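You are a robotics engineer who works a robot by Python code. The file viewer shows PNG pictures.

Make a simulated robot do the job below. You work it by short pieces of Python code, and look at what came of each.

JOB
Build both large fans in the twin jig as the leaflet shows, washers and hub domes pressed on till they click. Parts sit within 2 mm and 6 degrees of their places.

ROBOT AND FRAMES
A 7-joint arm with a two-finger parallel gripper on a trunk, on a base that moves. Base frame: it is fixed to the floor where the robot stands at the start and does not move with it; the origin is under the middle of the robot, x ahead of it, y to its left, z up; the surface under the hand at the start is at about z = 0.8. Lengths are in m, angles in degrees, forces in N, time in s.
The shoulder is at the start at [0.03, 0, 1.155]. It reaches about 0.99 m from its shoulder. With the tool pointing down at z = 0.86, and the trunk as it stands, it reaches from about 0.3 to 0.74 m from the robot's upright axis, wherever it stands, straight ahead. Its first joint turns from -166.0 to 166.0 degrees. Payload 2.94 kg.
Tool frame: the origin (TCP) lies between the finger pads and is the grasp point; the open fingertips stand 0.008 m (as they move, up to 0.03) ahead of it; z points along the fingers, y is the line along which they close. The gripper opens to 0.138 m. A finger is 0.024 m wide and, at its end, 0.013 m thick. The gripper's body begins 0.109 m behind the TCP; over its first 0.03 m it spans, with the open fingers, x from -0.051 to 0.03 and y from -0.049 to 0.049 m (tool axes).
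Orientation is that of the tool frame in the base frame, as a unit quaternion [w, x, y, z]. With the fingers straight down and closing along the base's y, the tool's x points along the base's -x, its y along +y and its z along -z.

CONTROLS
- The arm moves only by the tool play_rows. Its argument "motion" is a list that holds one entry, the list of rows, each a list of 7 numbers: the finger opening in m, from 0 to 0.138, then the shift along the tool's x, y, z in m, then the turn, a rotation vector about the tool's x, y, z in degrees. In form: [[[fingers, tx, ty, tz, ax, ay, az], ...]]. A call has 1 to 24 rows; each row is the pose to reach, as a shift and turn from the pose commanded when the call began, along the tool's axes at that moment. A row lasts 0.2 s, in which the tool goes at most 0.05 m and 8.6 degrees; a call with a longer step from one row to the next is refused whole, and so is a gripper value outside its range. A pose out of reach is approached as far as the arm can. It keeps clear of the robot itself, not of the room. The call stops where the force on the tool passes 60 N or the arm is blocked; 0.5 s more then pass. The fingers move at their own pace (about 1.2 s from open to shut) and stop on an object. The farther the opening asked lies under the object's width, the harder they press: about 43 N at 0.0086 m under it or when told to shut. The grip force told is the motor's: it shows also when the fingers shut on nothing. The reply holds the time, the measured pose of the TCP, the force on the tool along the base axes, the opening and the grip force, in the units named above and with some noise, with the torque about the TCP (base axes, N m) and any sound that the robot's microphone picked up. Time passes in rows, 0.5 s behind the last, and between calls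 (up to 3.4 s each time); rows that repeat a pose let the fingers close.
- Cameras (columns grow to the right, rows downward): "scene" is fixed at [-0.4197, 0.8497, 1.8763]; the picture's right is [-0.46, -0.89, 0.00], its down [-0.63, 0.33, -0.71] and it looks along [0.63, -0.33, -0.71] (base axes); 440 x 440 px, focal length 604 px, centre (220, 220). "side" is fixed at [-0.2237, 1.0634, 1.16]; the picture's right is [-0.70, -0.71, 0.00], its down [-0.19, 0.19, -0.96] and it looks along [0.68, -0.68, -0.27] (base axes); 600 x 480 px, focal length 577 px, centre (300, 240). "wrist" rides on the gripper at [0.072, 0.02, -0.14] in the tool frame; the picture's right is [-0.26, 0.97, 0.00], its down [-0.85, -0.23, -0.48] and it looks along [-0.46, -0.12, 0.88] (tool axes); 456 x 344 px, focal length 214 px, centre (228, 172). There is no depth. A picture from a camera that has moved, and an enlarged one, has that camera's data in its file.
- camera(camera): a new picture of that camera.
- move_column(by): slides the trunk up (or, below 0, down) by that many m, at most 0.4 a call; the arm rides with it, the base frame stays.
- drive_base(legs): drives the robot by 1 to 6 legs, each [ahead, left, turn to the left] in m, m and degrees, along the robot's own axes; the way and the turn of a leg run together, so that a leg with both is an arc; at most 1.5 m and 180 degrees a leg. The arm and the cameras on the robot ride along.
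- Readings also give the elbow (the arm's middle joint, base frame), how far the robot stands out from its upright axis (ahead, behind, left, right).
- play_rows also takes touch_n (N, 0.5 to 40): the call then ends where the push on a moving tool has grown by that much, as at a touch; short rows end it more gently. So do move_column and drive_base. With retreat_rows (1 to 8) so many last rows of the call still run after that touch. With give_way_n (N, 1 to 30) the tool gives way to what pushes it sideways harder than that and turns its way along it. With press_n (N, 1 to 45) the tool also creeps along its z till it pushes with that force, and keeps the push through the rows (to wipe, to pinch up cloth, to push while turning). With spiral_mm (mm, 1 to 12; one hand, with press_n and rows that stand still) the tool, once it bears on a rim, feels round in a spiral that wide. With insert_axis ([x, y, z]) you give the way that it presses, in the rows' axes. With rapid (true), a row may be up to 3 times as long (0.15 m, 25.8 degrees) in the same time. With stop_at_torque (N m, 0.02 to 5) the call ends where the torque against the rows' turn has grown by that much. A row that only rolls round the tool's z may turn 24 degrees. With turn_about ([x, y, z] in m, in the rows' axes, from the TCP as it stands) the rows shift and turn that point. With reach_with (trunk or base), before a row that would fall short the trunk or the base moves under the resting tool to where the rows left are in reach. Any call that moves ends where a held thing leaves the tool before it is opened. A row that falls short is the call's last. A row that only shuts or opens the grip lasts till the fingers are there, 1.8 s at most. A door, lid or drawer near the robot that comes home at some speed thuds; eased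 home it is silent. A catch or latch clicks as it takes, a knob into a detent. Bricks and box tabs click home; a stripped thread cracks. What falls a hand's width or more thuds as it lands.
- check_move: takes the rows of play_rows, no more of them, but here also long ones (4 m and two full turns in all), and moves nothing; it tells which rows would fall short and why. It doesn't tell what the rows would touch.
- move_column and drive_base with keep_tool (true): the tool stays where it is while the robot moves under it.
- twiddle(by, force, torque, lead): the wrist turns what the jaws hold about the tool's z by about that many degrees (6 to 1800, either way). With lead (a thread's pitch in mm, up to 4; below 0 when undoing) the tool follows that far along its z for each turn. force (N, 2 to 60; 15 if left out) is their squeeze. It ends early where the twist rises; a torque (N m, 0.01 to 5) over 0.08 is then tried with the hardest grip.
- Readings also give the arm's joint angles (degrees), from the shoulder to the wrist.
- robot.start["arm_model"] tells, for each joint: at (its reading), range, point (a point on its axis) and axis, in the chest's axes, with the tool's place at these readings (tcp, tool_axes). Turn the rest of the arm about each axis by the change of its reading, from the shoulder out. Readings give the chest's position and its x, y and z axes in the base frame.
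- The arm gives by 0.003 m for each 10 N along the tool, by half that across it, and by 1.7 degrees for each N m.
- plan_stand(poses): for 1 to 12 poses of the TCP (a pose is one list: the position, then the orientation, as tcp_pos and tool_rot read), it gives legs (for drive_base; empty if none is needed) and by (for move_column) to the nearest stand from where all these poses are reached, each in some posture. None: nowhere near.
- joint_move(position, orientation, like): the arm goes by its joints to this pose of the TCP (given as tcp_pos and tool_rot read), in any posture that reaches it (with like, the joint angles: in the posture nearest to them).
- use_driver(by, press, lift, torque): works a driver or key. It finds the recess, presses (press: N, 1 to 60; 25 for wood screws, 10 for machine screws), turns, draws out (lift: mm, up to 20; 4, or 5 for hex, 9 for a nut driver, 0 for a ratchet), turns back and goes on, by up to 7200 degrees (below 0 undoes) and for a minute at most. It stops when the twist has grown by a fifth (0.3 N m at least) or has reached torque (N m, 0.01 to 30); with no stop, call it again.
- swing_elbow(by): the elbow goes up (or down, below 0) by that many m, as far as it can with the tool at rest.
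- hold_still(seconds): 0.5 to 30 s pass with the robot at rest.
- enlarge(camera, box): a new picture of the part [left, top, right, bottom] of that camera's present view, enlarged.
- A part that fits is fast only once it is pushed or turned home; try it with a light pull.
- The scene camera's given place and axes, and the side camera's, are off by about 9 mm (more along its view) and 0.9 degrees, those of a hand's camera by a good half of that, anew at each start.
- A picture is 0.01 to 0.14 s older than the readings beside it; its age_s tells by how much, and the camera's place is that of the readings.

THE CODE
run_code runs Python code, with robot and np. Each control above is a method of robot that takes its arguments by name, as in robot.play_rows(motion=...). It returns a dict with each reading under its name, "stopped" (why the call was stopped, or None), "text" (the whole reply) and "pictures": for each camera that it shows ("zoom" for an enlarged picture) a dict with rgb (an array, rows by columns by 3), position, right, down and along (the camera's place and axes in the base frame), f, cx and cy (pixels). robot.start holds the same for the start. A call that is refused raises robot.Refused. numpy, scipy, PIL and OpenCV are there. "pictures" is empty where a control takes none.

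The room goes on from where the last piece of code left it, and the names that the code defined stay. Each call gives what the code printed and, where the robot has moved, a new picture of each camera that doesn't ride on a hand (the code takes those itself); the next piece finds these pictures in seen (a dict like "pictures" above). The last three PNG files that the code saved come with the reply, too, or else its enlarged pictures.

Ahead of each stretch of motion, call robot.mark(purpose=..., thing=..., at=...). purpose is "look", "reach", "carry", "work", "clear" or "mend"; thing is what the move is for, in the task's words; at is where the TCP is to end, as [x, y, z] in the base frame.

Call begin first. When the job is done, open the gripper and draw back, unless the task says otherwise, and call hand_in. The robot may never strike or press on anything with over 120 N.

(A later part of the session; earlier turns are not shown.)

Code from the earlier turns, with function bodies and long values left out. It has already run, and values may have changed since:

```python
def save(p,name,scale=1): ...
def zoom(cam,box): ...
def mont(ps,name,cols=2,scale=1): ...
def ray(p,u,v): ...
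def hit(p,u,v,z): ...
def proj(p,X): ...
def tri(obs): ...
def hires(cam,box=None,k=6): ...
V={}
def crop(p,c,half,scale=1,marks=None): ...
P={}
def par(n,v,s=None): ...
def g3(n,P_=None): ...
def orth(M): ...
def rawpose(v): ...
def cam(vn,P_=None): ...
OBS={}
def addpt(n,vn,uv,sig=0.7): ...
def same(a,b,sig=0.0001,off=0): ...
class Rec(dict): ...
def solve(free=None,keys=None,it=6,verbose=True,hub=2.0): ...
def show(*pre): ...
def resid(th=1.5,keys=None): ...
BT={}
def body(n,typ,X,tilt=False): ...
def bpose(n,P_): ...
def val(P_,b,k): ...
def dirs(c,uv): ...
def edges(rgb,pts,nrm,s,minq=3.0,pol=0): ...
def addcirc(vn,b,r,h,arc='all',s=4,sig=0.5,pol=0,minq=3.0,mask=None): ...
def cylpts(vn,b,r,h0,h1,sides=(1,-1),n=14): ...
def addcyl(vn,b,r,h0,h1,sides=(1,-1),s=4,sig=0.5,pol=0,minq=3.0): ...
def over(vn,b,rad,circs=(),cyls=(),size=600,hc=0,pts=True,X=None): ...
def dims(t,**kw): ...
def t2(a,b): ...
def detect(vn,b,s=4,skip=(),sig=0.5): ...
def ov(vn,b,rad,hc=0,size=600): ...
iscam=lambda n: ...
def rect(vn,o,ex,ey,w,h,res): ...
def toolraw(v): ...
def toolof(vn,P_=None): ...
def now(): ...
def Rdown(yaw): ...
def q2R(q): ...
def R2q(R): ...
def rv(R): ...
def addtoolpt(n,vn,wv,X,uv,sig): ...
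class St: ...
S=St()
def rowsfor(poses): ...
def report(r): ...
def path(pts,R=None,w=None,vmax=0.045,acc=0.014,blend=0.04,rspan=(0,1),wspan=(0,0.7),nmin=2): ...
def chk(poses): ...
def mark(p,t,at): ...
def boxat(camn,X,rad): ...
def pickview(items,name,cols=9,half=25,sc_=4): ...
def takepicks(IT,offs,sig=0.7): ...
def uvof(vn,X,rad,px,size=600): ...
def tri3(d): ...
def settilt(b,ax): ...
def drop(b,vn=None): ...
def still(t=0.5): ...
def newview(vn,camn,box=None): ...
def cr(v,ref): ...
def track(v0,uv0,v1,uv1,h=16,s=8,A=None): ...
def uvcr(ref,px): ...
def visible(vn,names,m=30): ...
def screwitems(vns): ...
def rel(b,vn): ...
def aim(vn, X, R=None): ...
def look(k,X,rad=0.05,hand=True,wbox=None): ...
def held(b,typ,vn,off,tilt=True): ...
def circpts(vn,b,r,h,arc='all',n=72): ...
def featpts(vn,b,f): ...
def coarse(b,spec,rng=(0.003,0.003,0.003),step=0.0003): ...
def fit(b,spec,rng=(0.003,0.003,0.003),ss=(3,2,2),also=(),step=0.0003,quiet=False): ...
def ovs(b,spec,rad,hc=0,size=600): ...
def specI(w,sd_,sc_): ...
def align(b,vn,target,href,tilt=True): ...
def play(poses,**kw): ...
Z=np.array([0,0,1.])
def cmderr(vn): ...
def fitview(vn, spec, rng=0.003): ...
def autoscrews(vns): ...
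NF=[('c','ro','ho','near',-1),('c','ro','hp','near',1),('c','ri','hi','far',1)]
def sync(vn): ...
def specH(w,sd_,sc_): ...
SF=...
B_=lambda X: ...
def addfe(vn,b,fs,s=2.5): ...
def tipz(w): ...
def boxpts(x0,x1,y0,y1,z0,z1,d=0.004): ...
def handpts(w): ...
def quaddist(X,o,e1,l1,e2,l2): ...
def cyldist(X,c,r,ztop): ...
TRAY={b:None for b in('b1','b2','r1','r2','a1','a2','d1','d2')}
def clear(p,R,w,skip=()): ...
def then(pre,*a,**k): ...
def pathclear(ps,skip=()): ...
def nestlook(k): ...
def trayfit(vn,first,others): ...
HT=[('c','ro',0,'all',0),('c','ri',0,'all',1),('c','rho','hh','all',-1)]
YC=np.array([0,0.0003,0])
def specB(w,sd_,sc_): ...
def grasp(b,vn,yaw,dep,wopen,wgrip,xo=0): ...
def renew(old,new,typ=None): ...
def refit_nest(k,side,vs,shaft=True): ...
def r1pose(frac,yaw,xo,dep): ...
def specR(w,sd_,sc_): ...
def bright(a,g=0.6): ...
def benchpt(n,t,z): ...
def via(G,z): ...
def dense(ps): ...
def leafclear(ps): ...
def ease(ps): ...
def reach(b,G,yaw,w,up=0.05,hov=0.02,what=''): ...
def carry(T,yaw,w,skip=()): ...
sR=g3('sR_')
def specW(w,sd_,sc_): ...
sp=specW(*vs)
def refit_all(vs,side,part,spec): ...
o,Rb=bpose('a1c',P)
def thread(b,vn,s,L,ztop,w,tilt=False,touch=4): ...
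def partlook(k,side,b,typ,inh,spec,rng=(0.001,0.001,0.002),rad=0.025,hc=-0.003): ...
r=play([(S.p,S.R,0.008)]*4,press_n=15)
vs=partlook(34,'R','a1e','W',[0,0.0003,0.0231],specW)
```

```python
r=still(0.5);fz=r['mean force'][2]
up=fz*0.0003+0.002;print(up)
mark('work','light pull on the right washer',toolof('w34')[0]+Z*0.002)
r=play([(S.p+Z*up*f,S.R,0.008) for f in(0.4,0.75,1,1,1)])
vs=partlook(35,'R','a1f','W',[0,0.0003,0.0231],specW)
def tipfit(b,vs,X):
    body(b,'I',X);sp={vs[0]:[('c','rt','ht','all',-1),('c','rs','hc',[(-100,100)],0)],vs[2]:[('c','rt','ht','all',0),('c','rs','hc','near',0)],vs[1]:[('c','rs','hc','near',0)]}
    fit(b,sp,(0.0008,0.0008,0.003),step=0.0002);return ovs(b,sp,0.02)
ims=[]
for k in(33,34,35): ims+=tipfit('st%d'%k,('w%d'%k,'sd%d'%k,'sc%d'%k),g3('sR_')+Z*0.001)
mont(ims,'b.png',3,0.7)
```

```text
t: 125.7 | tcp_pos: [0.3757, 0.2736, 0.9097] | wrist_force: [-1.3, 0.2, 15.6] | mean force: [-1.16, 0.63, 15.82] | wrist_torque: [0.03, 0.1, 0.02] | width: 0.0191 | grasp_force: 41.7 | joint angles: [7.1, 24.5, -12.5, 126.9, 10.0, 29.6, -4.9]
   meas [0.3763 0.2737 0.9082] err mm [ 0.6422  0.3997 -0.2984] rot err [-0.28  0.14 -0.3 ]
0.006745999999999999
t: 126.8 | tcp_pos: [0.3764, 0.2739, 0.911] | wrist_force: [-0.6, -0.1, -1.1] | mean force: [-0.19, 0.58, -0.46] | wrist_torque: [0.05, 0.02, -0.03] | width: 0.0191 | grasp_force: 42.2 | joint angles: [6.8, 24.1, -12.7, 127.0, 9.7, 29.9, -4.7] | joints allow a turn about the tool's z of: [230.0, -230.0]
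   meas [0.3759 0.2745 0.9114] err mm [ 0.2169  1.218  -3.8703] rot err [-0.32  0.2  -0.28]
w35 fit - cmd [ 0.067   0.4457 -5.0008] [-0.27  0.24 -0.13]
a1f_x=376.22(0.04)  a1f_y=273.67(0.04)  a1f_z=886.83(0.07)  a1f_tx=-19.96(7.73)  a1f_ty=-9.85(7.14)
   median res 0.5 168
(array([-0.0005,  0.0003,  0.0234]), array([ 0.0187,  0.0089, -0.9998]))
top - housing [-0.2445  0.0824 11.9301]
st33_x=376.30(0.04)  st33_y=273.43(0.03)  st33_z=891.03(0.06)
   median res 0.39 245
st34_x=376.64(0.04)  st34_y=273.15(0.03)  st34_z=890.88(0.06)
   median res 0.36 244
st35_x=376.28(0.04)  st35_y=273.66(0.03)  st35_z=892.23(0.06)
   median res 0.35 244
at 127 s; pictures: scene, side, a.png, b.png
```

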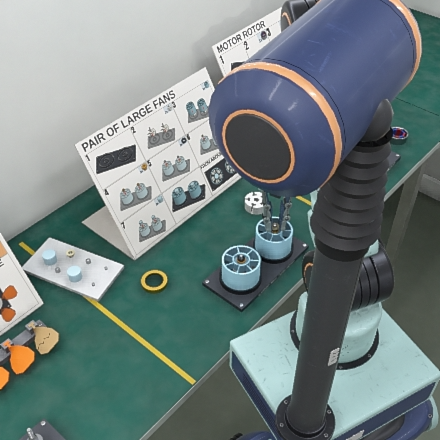

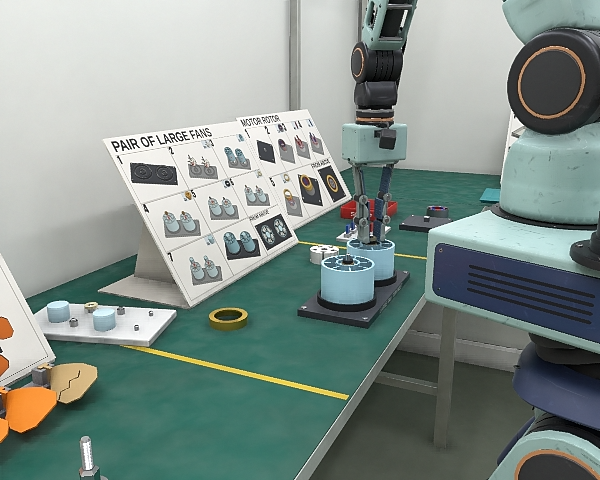

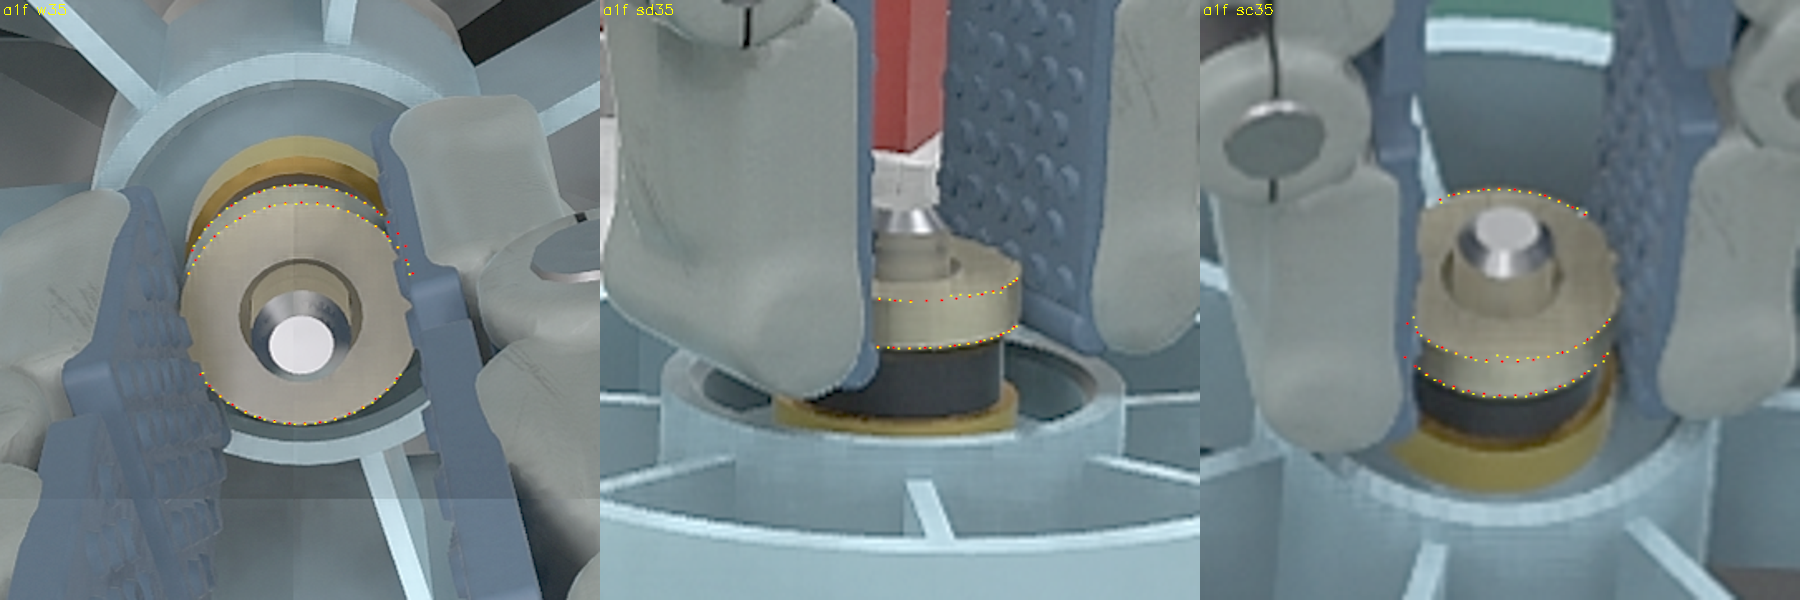

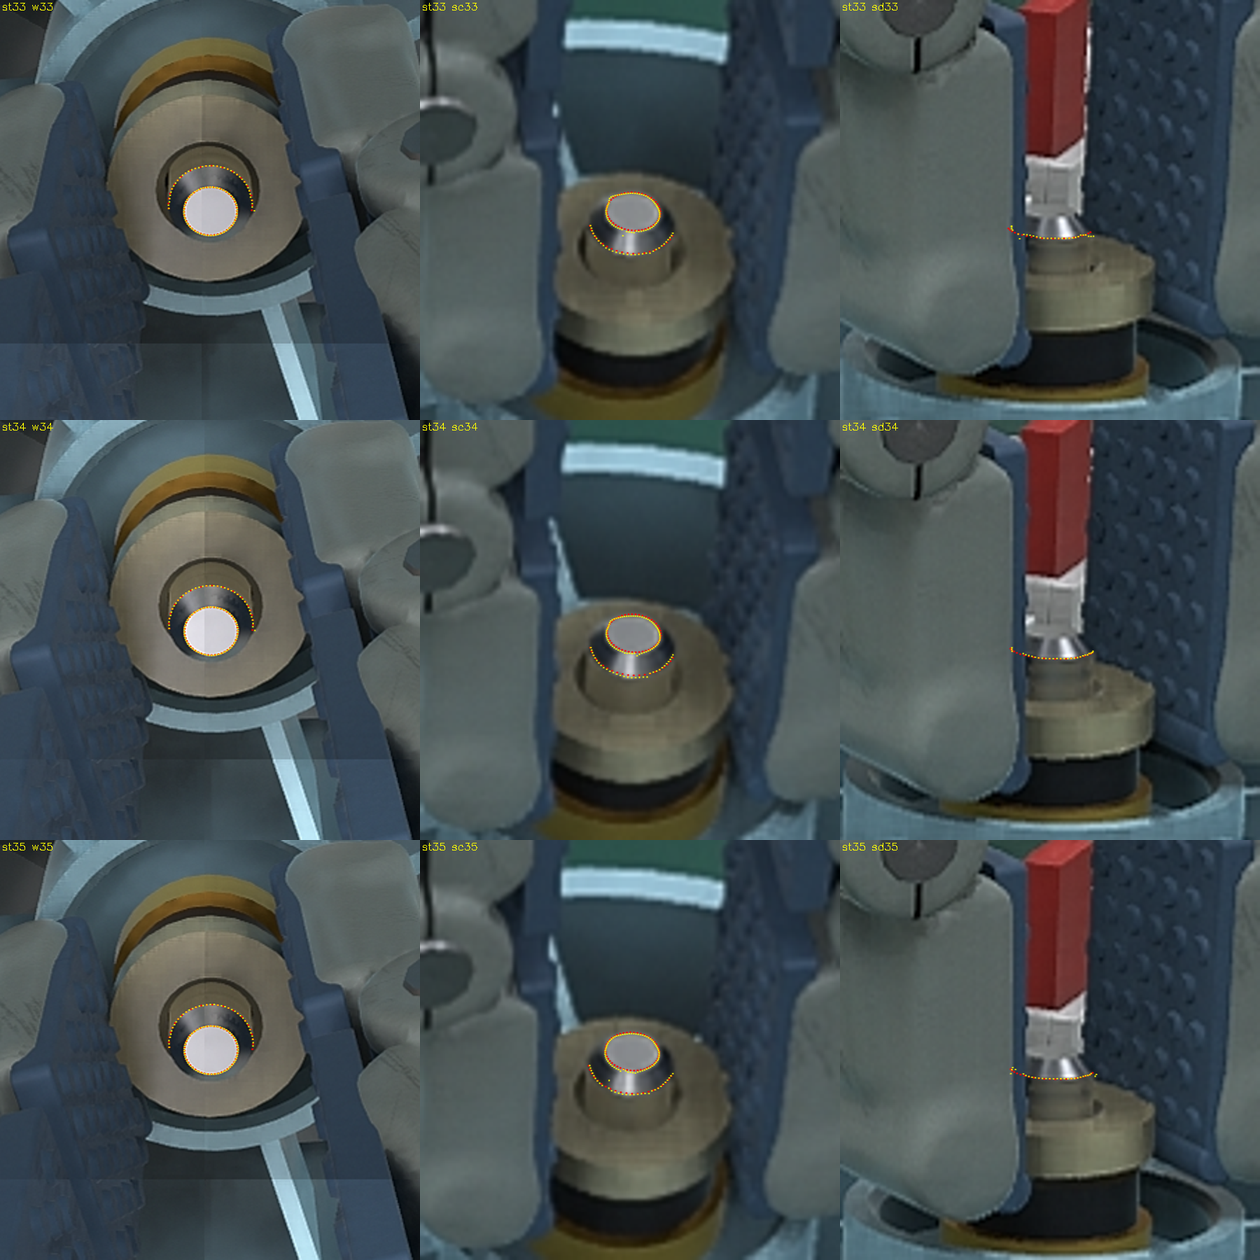

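```python
sync('w35');q=S.p-Z*0.0013
mark('clear','washer on the right shaft',S.p+Z*0.04)
play([(q,S.R,0.008),(q,S.R,0.008),(q,S.R,0.031)])
body('p3','Q',g3('a1_'));TRAY['p3']=None
a2=g3('a2_');G=a2+Z*(tipz(0.0196)-0.0055)
for y in(40,50,60): print(clear(G,Rdown(y),0.031,['a2']))
vs=look(36,sR,0.055,hand=False);fitview('w36',{'hR':HT,'hL':HT,'nR':NF[:2],'nL':NF[:2]},0.003);cmderr('w36');ims=tipfit('st36',vs,g3('sR_'))
body('aR','W',g3('sR_')-Z*0.0055,True);sp=specW(*vs);fit('aR',sp,(0.001,0.001,0.002),step=0.0002);mont(ims+ovs('aR',sp,0.03),'a.png',3)
sync('w36')
reach('a2',G,48,0.031,up=0.06,hov=0.016,what='washer for the left fan')
vs=look(37,a2,0.05,hand=False);trayfit('w37','a2',['d2','d1']);save(V['w37'],'b.png',0.5)
mont(ovs('a2',{v:SF['W'] for v in vs},0.045),'c.png',3)
```

```text
t: 127.7 | tcp_pos: [0.3764, 0.2727, 0.9092] | wrist_force: [1.1, 0.1, -0.6] | mean force: [-0.05, 0.21, -0.19] | wrist_torque: [-0.01, 0.03, 0.03] | width: 0.0308 | grasp_force: 0.0 | joint angles: [6.9, 24.4, -12.6, 126.8, 9.8, 29.9, -4.8] | joints allow a turn about the tool's z of: [230.0, -230.0]
   meas [0.3762 0.2735 0.9082] err mm [ 0.4203 -0.2173 -0.6904] rot err [-0.16  0.09 -0.27]
[('d2 knuckle', 8.8), ('d2 finger', 8.9), ('d1 knuckle', 16.8), ('p3 finger', 20.0)]
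[('d2 knuckle', 12.0), ('d1 knuckle', 13.5), ('d2 finger', 13.5), ('p3 finger', 18.6)]
[('d1 knuckle', 12.9), ('d2 knuckle', 15.0), ('d2 finger', 17.0), ('p3 finger', 17.7)]
w36 fit - cmd [ 1.0158 -0.8711  0.3806] [-0.   0.2 -0.1]
st36_x=376.33(0.04)  st36_y=273.13(0.03)  st36_z=890.95(0.06)
   median res 0.44 248
aR_x=376.23(0.04)  aR_y=273.20(0.03)  aR_z=885.71(0.07)  aR_tx=-20.23(7.63)  aR_ty=-4.06(7.13)
   median res 0.41 178
22 [(('d2 finger', 12.7), 19), (('d2 finger', 12.7), 20), (('d2 finger', 12.7), 21)] 0.034607880081131616
t: 132.3 | tcp_pos: [0.5838, 0.6993, 0.8609] | wrist_force: [-0.5, 1.0, 0.1] | wrist_torque: [-0.01, -0.01, -0.02] | width: 0.0308 | grasp_force: 0.0 | joint angles: [-24.5, 61.7, 7.9, 61.9, -8.2, 57.1, -15.2] | joints allow a turn about the tool's z of: [210.0, -180.0]
   meas [0.5837 0.6991 0.8595] err mm [ 0.4232  0.7428 -2.7323] rot err [-0.05  0.2  -0.23]
w37 fit - cmd [ 0.2431  0.2644 -2.1742] [-0.06  0.15 -0.07]
(array([ 0.0003, -0.    ,  0.0369]), array([ 0.0026,  0.0013, -1.    ]))
at 132 s; pictures: scene, side, a.png, b.png, c.png
```

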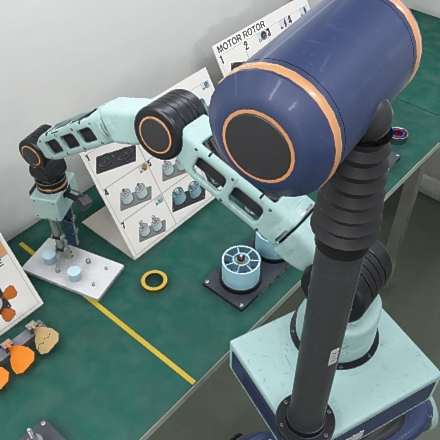

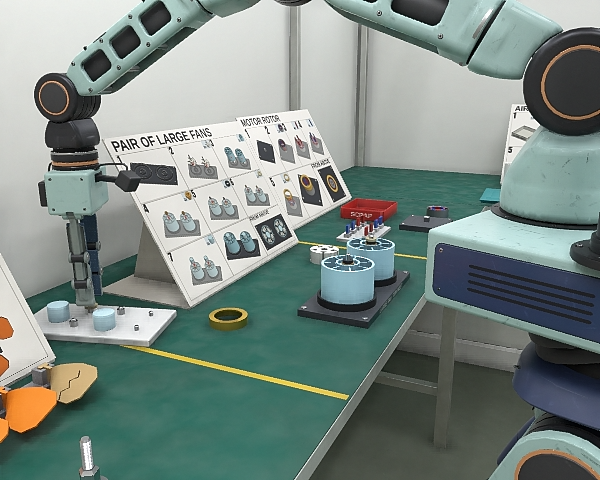

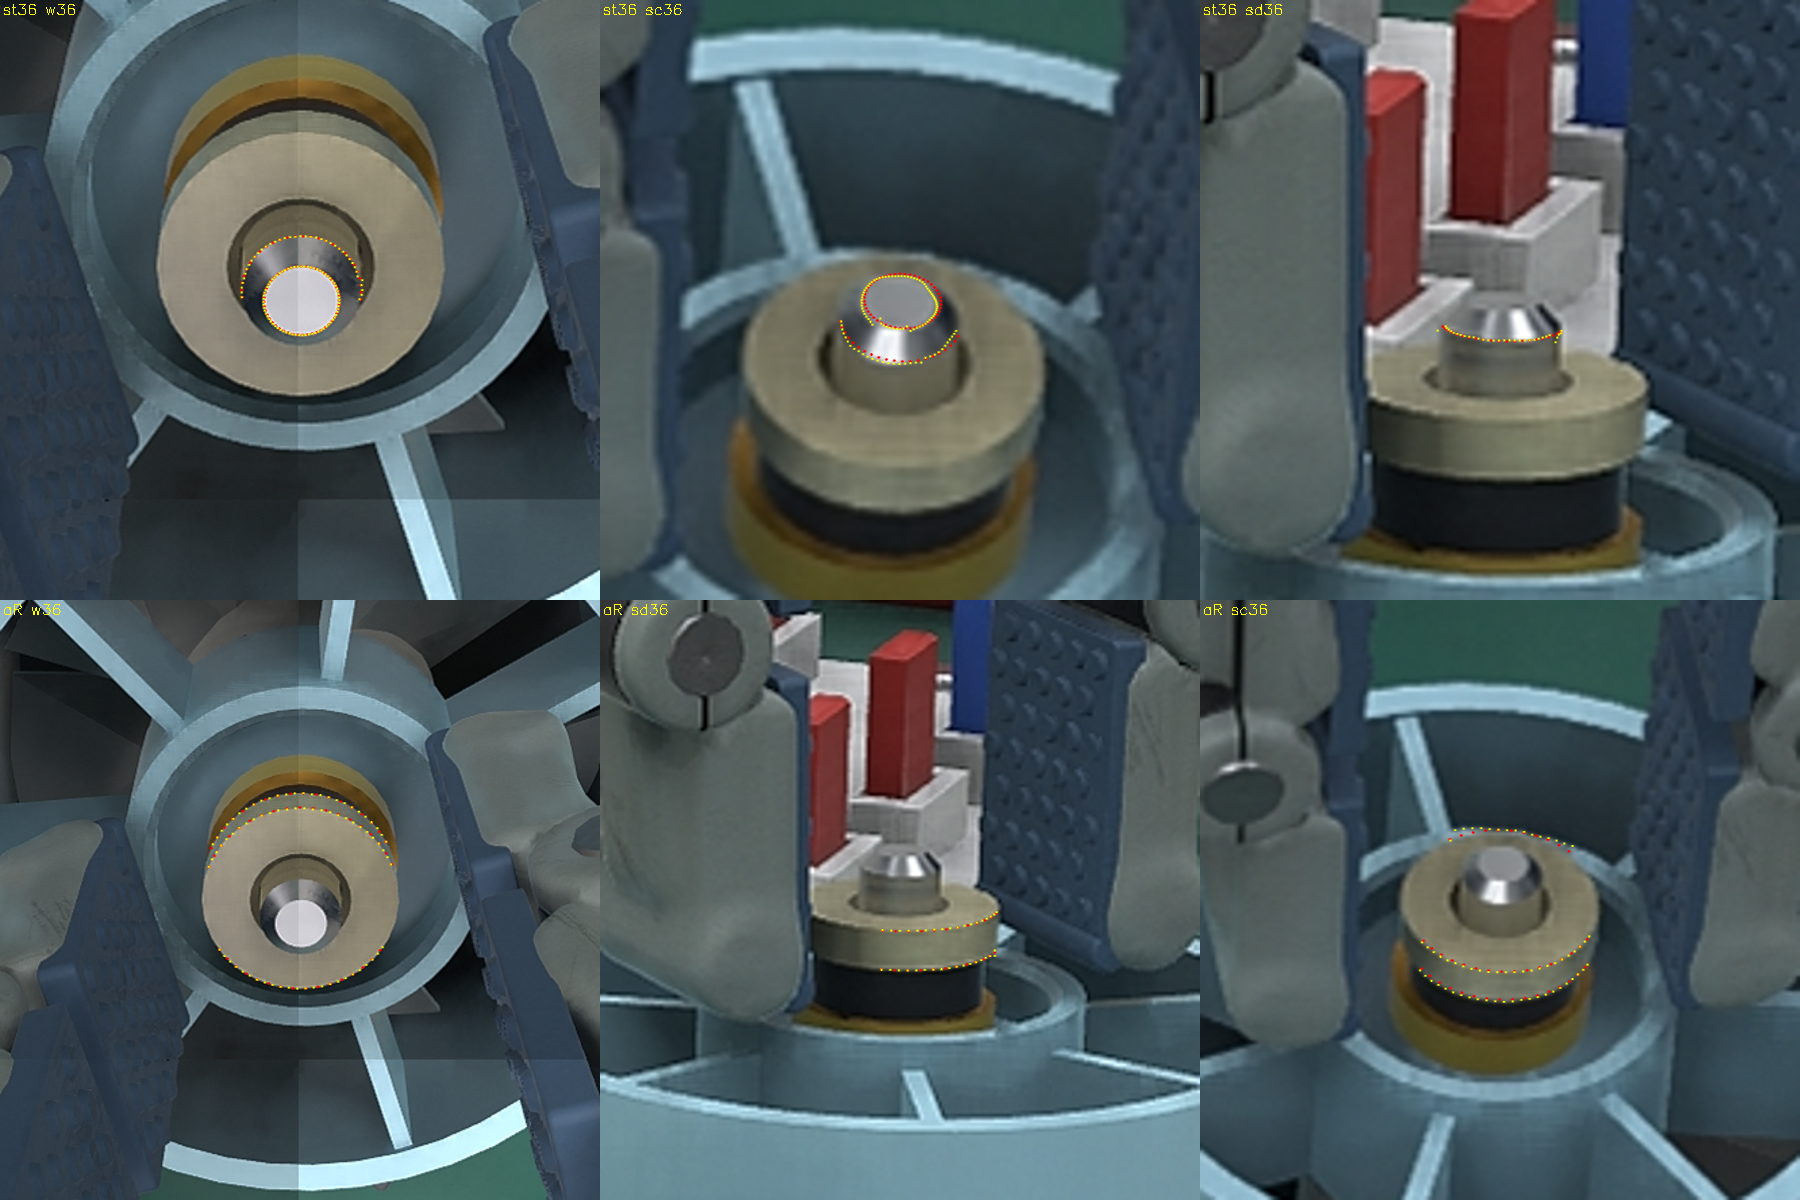

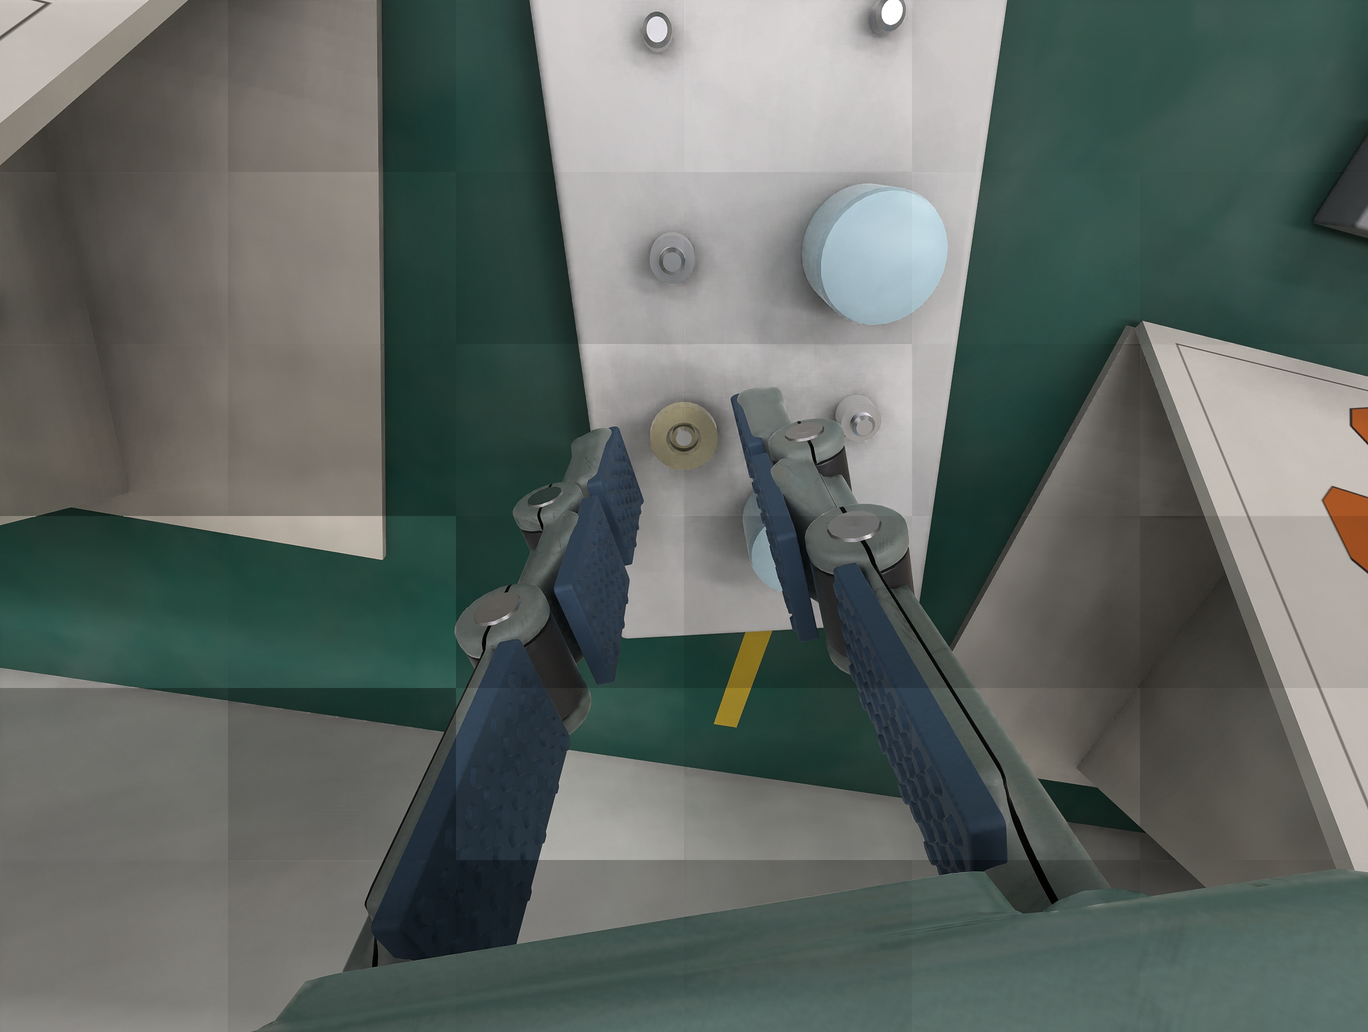

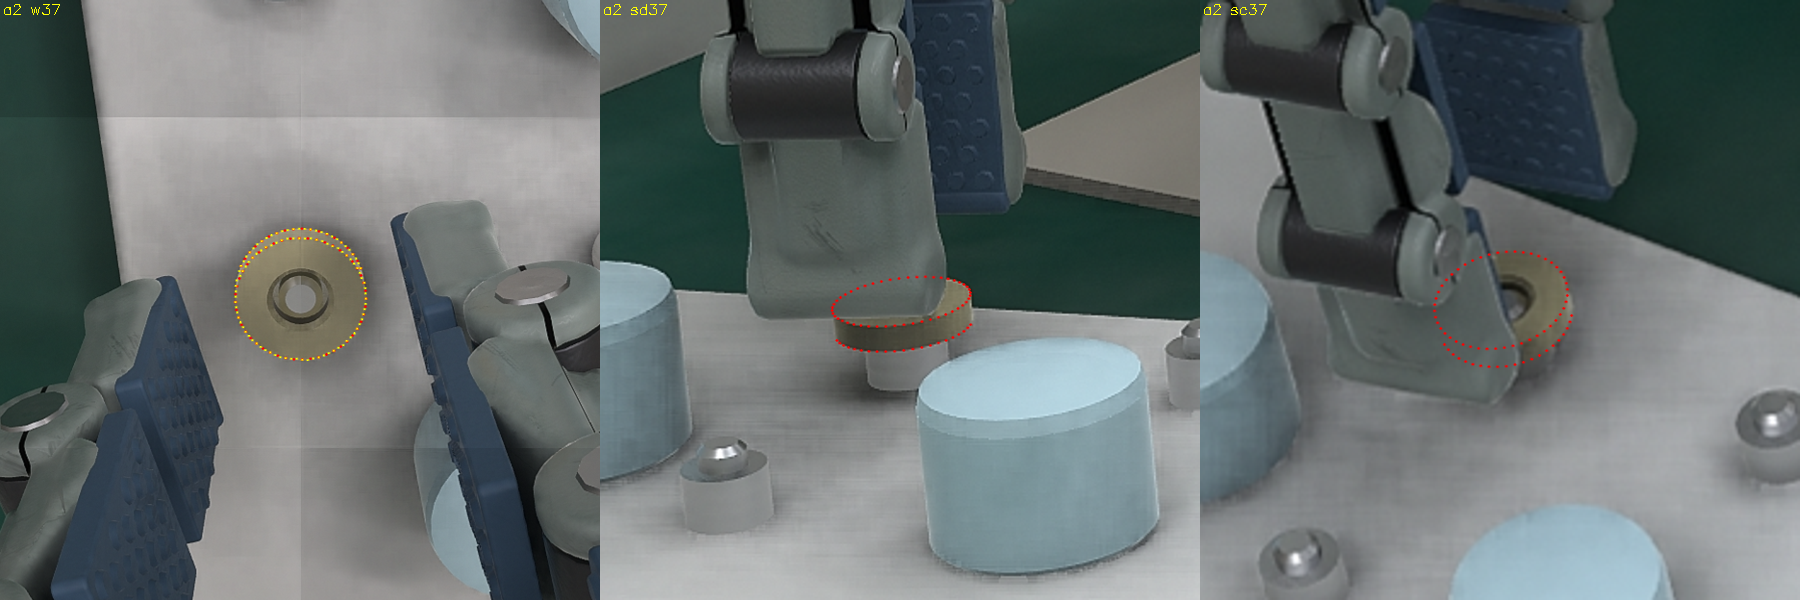

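```python
sync('w37')
grasp('a2','w37',48,0.0055,0.031,0.008)
TRAY.pop('a2');body('p4','Q',g3('a2_'))
sL=g3('sL_');off=tipz(0.0196)-0.0055
T=sL+Z*(0.002+0.004+off)-Rdown(-20)@YC
mark('carry','washer onto the left shaft',[T[0],T[1],0.885+off])
carry(T,-20,0.008);TRAY['p4']=None
vs=look(38,sL,0.055,hand=False);fitview('w38',{'hL':HT,'hR':HT,'nL':NF[:2]},0.003);cmderr('w38')
held('a2c','W','w38',[0,0.0003,off]);sp=specW(*vs);fit('a2c',sp,(0.002,0.002,0.002),step=0.0002)
refit_all(vs,'L','a2c',sp)
o,Rb=bpose('a2c',P);print('foot - shaft',(o-Rb[:,2]*0.004-g3('sL_'))*1000)
mont([bright(a) for a in ovs('a2c',sp,0.025,-0.003)]+[over(v,'sL',0.025,[('rt','ht'),('rs','hc')],[('rs',-0.009,-0.002)]) for v in vs],'a.png',3)
```

```text
t: 134.3 | tcp_pos: [0.5833, 0.6979, 0.8462] | wrist_force: [-0.1, 1.0, 0.2] | mean force: [-0.24, -0.33, 0.14] | wrist_torque: [0.0, -0.01, 0.03] | width: 0.0191 | grasp_force: 42.6 | joint angles: [-24.8, 62.7, 7.5, 62.3, -8.6, 55.4, -14.8] | joints allow a turn about the tool's z of: [210.0, -180.0]
   meas [0.5828 0.6981 0.8465] err mm [-0.6266  0.0043  0.2099] rot err [-0.29 -0.06 -0.22]
20 [(('d2 finger', 12.9), 0), (('d2 finger', 12.9), 1), (('d2 finger', 13.8), 2)] 0.03432323275150979
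t: 138.5 | tcp_pos: [0.3321, 0.385, 0.9226] | wrist_force: [-0.6, -0.2, -0.2] | wrist_torque: [0.0, -0.01, 0.0] | width: 0.0191 | grasp_force: 42.5 | joint angles: [-9.5, 15.6, -11.1, 138.2, 5.9, 26.6, 13.6] | joints allow a turn about the tool's z of: [220.0, -250.0]
   meas [0.3317 0.3847 0.9217] err mm [-2.6519 -1.5763  1.4859] rot err [-0.3   0.08 -0.12]
w38 fit - cmd [-2.2809 -0.646   1.6429] [-0.43  0.06 -0.06]
a2c_x=332.24(0.04)  a2c_y=385.64(0.03)  a2c_z=898.68(0.07)  a2c_tx=5.20(6.99)  a2c_ty=-9.04(6.57)
   median res 0.26 170
hL_x=333.82(0.03)  hL_y=386.64(0.03)  hL_z=875.12(0.03)
   median res 0.24 546
w38 fit - cmd [-2.2489 -0.6544  1.6035] [-0.44  0.09 -0.08]
sL_x=335.10(0.04)  sL_y=385.90(0.05)  sL_z=891.19(0.04)
   median res 1.04 59
a2c_x=332.26(0.04)  a2c_y=385.64(0.03)  a2c_z=898.67(0.07)  a2c_tx=5.63(6.98)  a2c_ty=-8.51(6.57)
   median res 0.25 170
(array([-0.0001,  0.0002,  0.0232]), array([ 0.0049, -0.016 , -0.9999]))
housing-nest [-0.951   0.2118 54.0811] shaft-nest [ 0.3261 -0.535  70.1448]
('c', 'sL', 'rt', 'ht', 'w38') 32 (0.45, 1.29)
foot - shaft [-2.8112 -0.2374  3.4854]
at 139 s; pictures: scene, side, a.png
```

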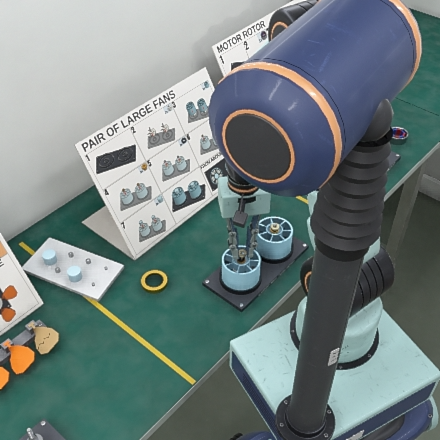

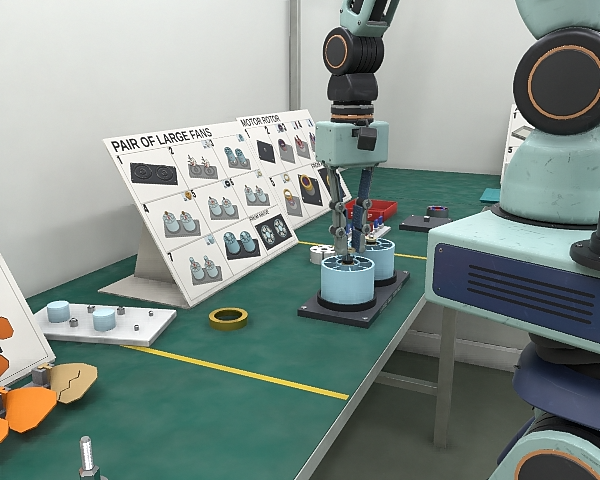

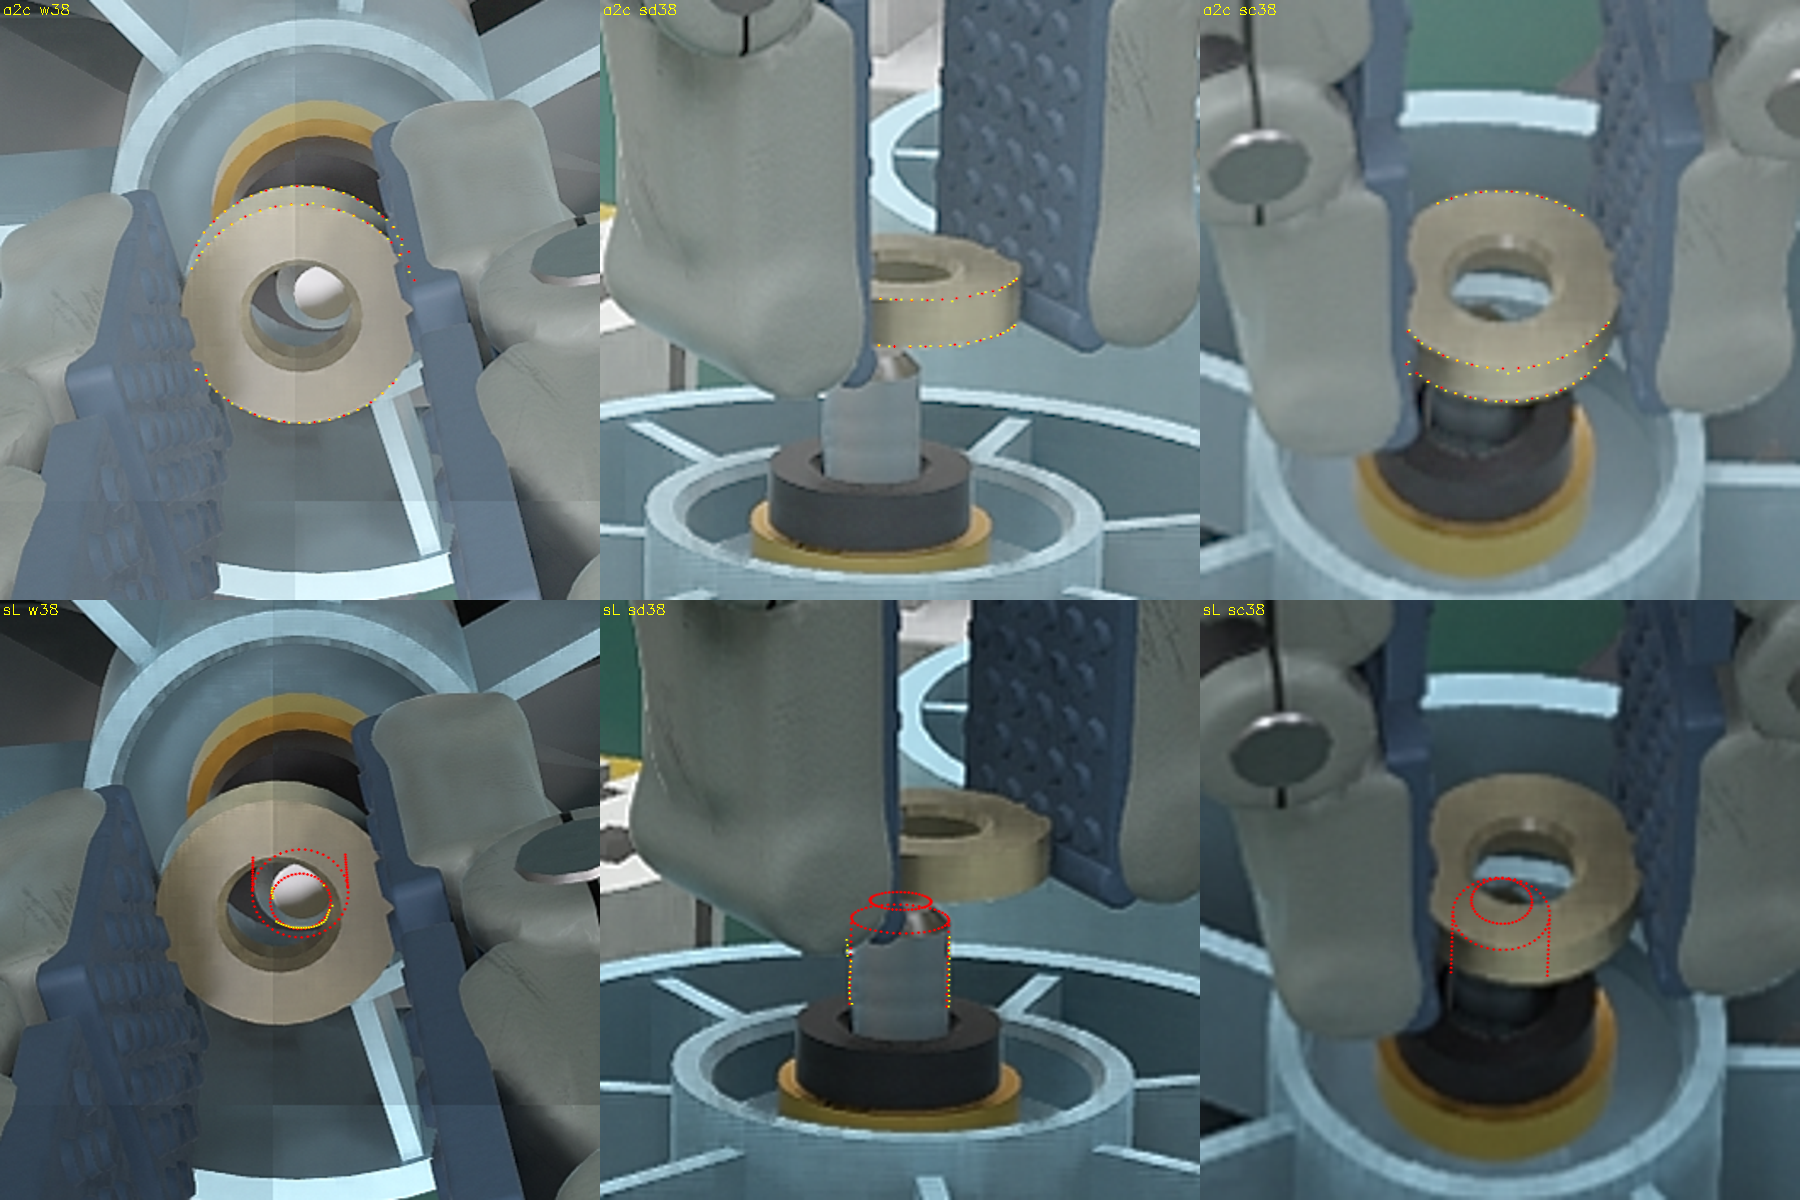

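```python
drop('sL');body('sL','I',[0.33443,0.38659,0.89116]);same('sL_z','iR_z',0.00005)
spt={'w38':[('c','rt','ht',[(50,310)],0),('c','rs','hc',[(120,240)],0)],'sd38':[('y','rs',-0.009,-0.003,0)]}
fit('sL',spt,None,ss=(2,1.5));print('foot - shaft',(o-Rb[:,2]*0.004-g3('sL_'))*1000);mont(ovs('sL',spt,0.015),'c.png',2)
assert np.linalg.norm(g3('sL_')[:2]-[0.33443,0.38659])<0.0005
mark('work','washer onto the left shaft',[P['sL_x'],P['sL_y'],0.8855+0.0232])
r=thread('a2c','w38','sL',0.004,0.8815,0.008,touch=16)
vs=partlook(39,'L','a2d','W',[0,0.0003,0.0232],specW)
mont(tipfit('st39',vs,g3('sL_')),'b.png',3)
```

```text
sL_x=334.44(0.03)  sL_y=386.51(0.03)  sL_z=891.18(0.04)
   median res 0.37 96
foot - shaft [-2.1522 -0.8513  3.4933]
t: 141.4 | tcp_pos: [0.3356, 0.387, 0.9099] | wrist_force: [-0.4, -0.4, 0.8] | wrist_torque: [-0.02, 0.05, 0.01] | width: 0.0191 | grasp_force: 42.4 | joint angles: [-9.1, 18.1, -10.4, 137.9, 6.8, 24.5, 13.1] | joints allow a turn about the tool's z of: [220.0, -250.0] | heard: snap | stopped in row 10: the force on the tool changed by as much as was asked; the commanded pose now lies on the row's line, as far along as the tool got
   meas [0.3346 0.388  0.9083] err mm [0.3866 1.4633 3.6048] rot err [-0.35  0.15 -0.08]
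   stopped: stopped in row 10: the force on the tool changed by as much as was asked; the commanded pose now lies on the row's line, as far along as the tool got
w39 fit - cmd [0.1431 0.3247 0.3119] [-0.53  0.    0.19]
a2d_x=334.46(0.04)  a2d_y=386.94(0.04)  a2d_z=886.01(0.07)  a2d_tx=-23.79(7.76)  a2d_ty=13.52(6.84)
   median res 0.75 174
(array([0.    , 0.0003, 0.0227]), array([-0.0078,  0.0183, -0.9998]))
top - housing [ 0.6367  0.2985 10.8903]
st39_x=334.50(0.04)  st39_y=386.94(0.03)  st39_z=891.30(0.07)
   median res 0.85 243
at 141 s; pictures: scene, side, c.png, a.png, b.png
```

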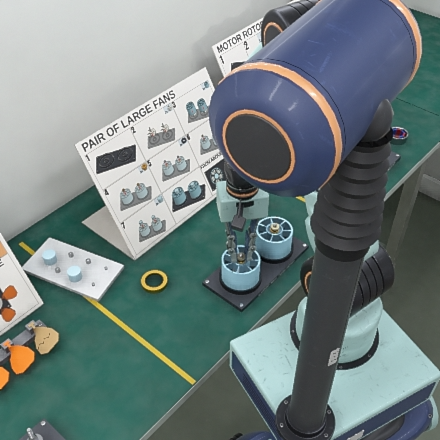

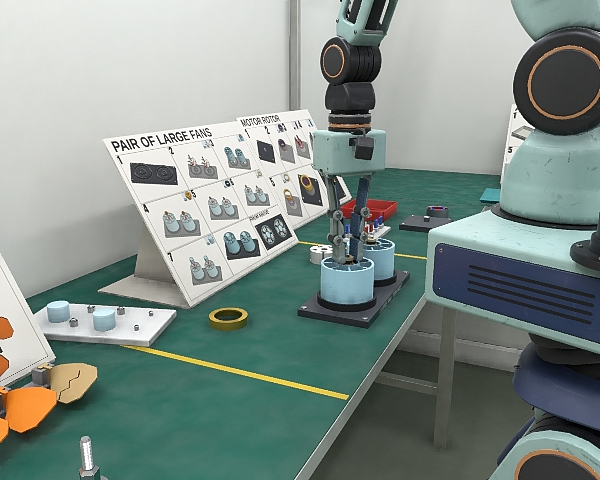

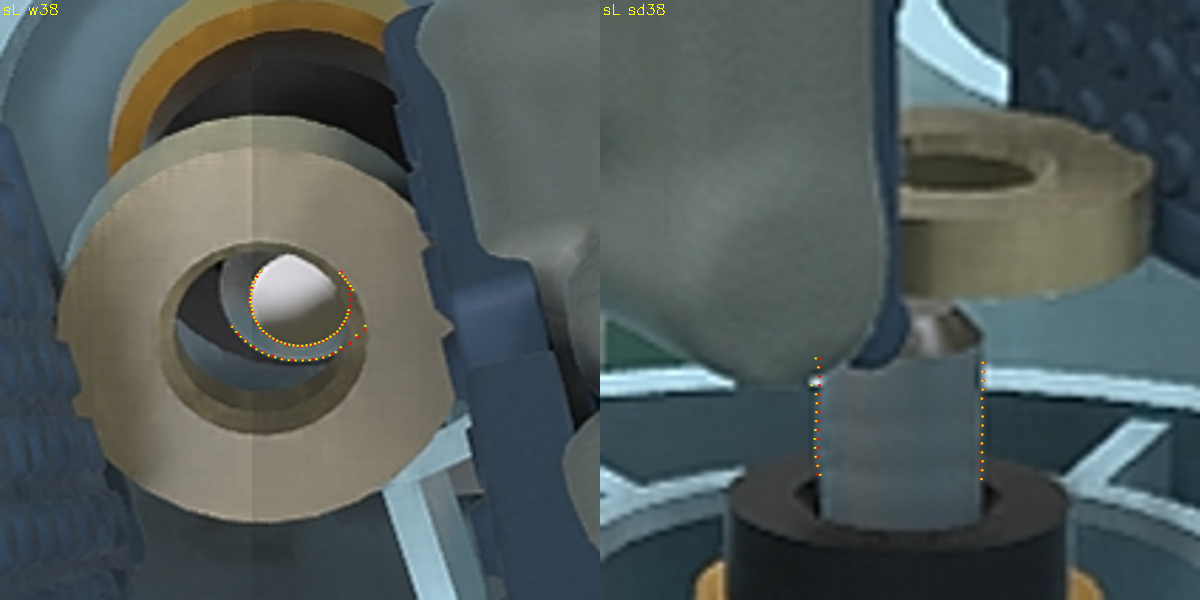

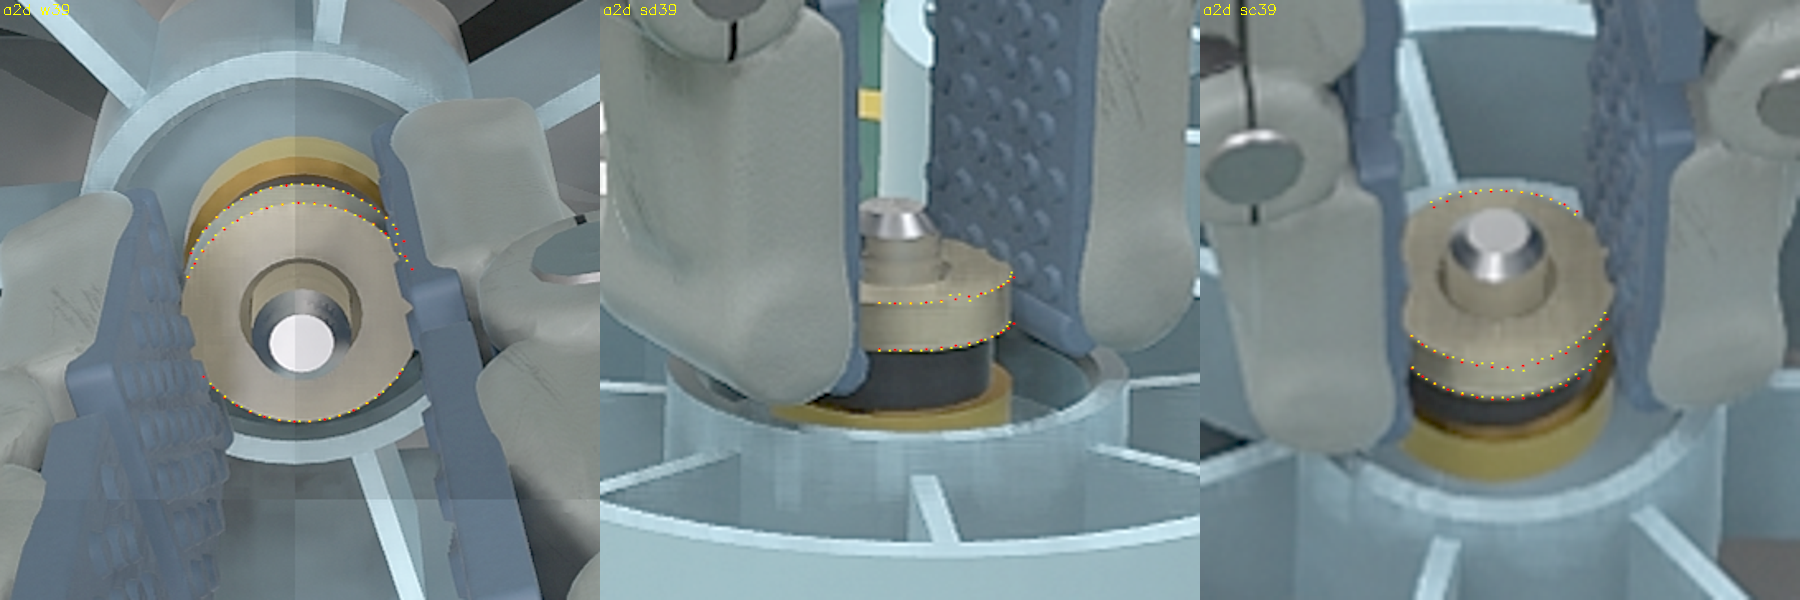

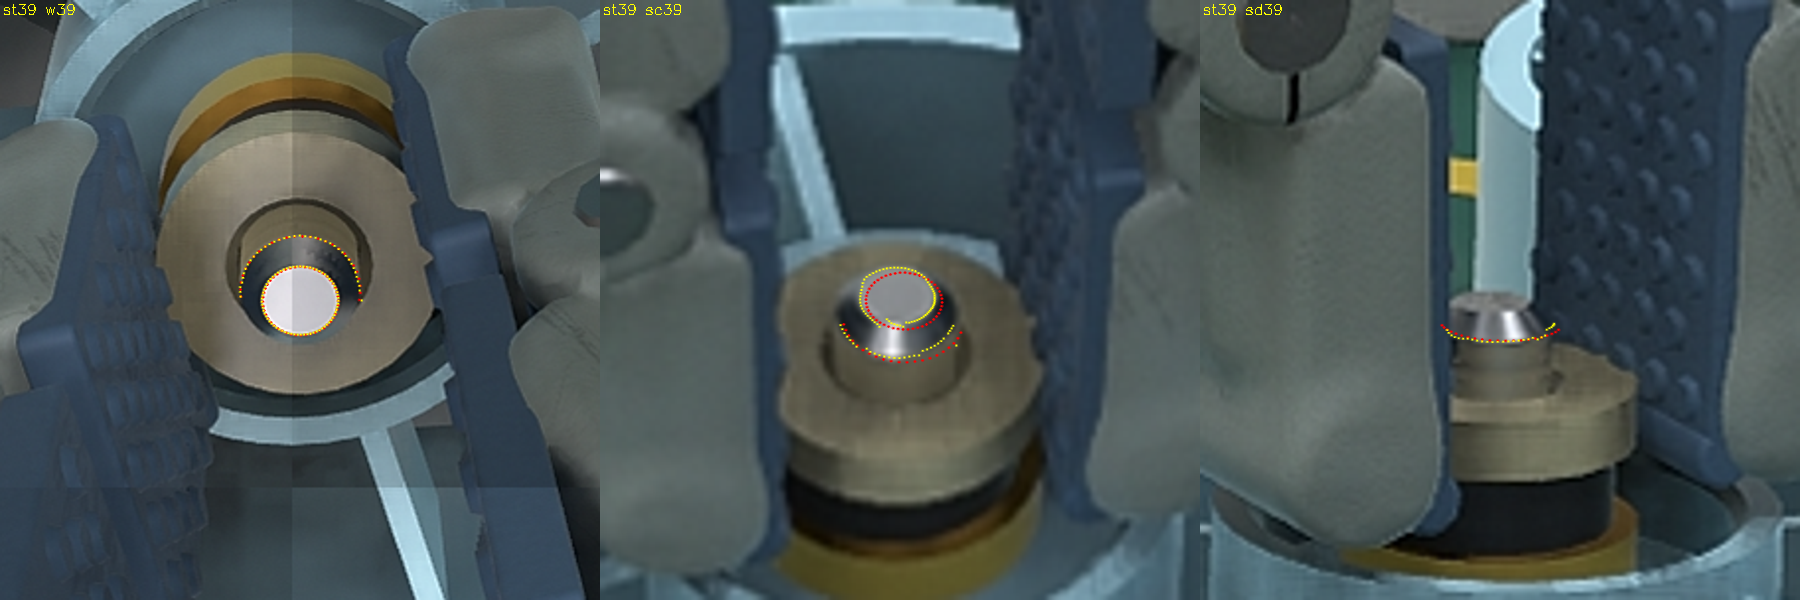

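```python
print(S.p,S.mp,S.w, toolof('w39')[0])
print({k:round(v*1000,2) for k,v in P.items() if k.startswith('D.') or k.startswith('H.') or k.startswith('W.')})
for b in TRAY: print(b,BT[b],g3(b+'_'),P[BT[b]+'.ro'])
print(g3('a2e_') if 'a2e_x' in P else None,[b for b in BT if b.startswith('a')], [b for b in BT if b.startswith('st')])
```

```text
[0.3342 0.3865 0.9084] [0.3346 0.388  0.9083] 0.008 [0.3344 0.3868 0.9087]
{'H.ro': np.float64(42.01), 'H.ri': np.float64(38.41), 'H.hb': np.float64(-63.05), 'H.rho': np.float64(19.04), 'H.rhi': 17.5, 'H.hh': np.float64(2.02), 'H.rb': np.float64(6.24), 'H.hf': np.float64(-3.98), 'H.rp': np.float64(15.74), 'H.hp': np.float64(0.98), 'H.rpc': np.float64(16.76), 'H.hbc': np.float64(-5.02), 'H.rbc': np.float64(7.26), 'H.hbb': np.float64(-16.95), 'W.ro': np.float64(9.79), 'W.hb': np.float64(-4.01), 'W.ri': np.float64(4.16), 'W.rp': 6.0, 'W.hp': -12.0, 'D.rt': np.float64(14.79), 'D.ro': np.float64(15.4), 'D.hc': np.float64(-2.55), 'D.hb': np.float64(-23.46), 'W.hi': np.float64(-0.79), 'W.rc': 4.95}
d1 D [0.516  0.711  0.8346] 0.015404681411923278
d2 D [0.5914 0.7449 0.8347] 0.015404681411923278
p1 Q [0.5442 0.6701 0.823 ] 0.0034
p2 Q [0.5055 0.6416 0.8185] 0.0034
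p3 Q [0.5525 0.7403 0.8232] 0.0034
p4 Q [0.5832 0.6983 0.8232] 0.0034
None ['a1', 'a2', 'a1c', 'a1d', 'a1e', 'a1f', 'aR', 'a2c', 'a2d'] ['st33', 'st34', 'st35', 'st36', 'st39']
at 141 s; pictures: none, as the robot has not moved
```

```python
sync('w39');pW=S.p.copy()
mark('work','left washer (light pull)',pW+Z*0.002)
r=play([(pW+Z*0.001,S.R,S.w),(pW+Z*0.002,S.R,S.w),(pW+Z*0.002,S.R,S.w)],touch_n=5)
vs=partlook(40,'L','a2e','W',[0,0.0003,0.0228],specW)
ims=tipfit('st40',vs,g3('st39_')+Z*0.0015)
print((g3('st40_')-g3('st39_'))*1000,(g3('a2e_')-g3('a2d_'))*1000)
mont([bright(a) for a in ims],'b.png',3)
```

```text
t: 142.2 | tcp_pos: [0.336, 0.3891, 0.9101] | wrist_force: [-0.2, -0.7, -0.2] | wrist_torque: [-0.08, 0.05, 0.0] | width: 0.0191 | grasp_force: 42.8 | joint angles: [-8.8, 17.9, -10.2, 138.0, 7.0, 24.6, 12.8] | joints allow a turn about the tool's z of: [220.0, -250.0]
   meas [0.3353 0.3872 0.9101] err mm [ 0.9506  0.3904 -0.6371] rot err [-0.15  0.02 -0.12]
w40 fit - cmd [-0.252  -0.0142 -0.9643] [-0.19 -0.36  0.19]
a2e_x=334.32(0.04)  a2e_y=387.07(0.04)  a2e_z=887.11(0.08)  a2e_tx=-31.41(8.35)  a2e_ty=19.26(7.28)
   median res 1.11 173
(array([0.0001, 0.0003, 0.0227]), array([-0.0145,  0.0351, -0.9993]))
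top - housing [ 0.4922  0.4274 11.9924]
st40_x=333.59(0.04)  st40_y=387.60(0.03)  st40_z=894.33(0.07)
   median res 0.99 239
[-0.9116  0.6643  3.0239] [-0.1444  0.1289  1.1021]
at 142 s; pictures: scene, side, a.png, b.png
```

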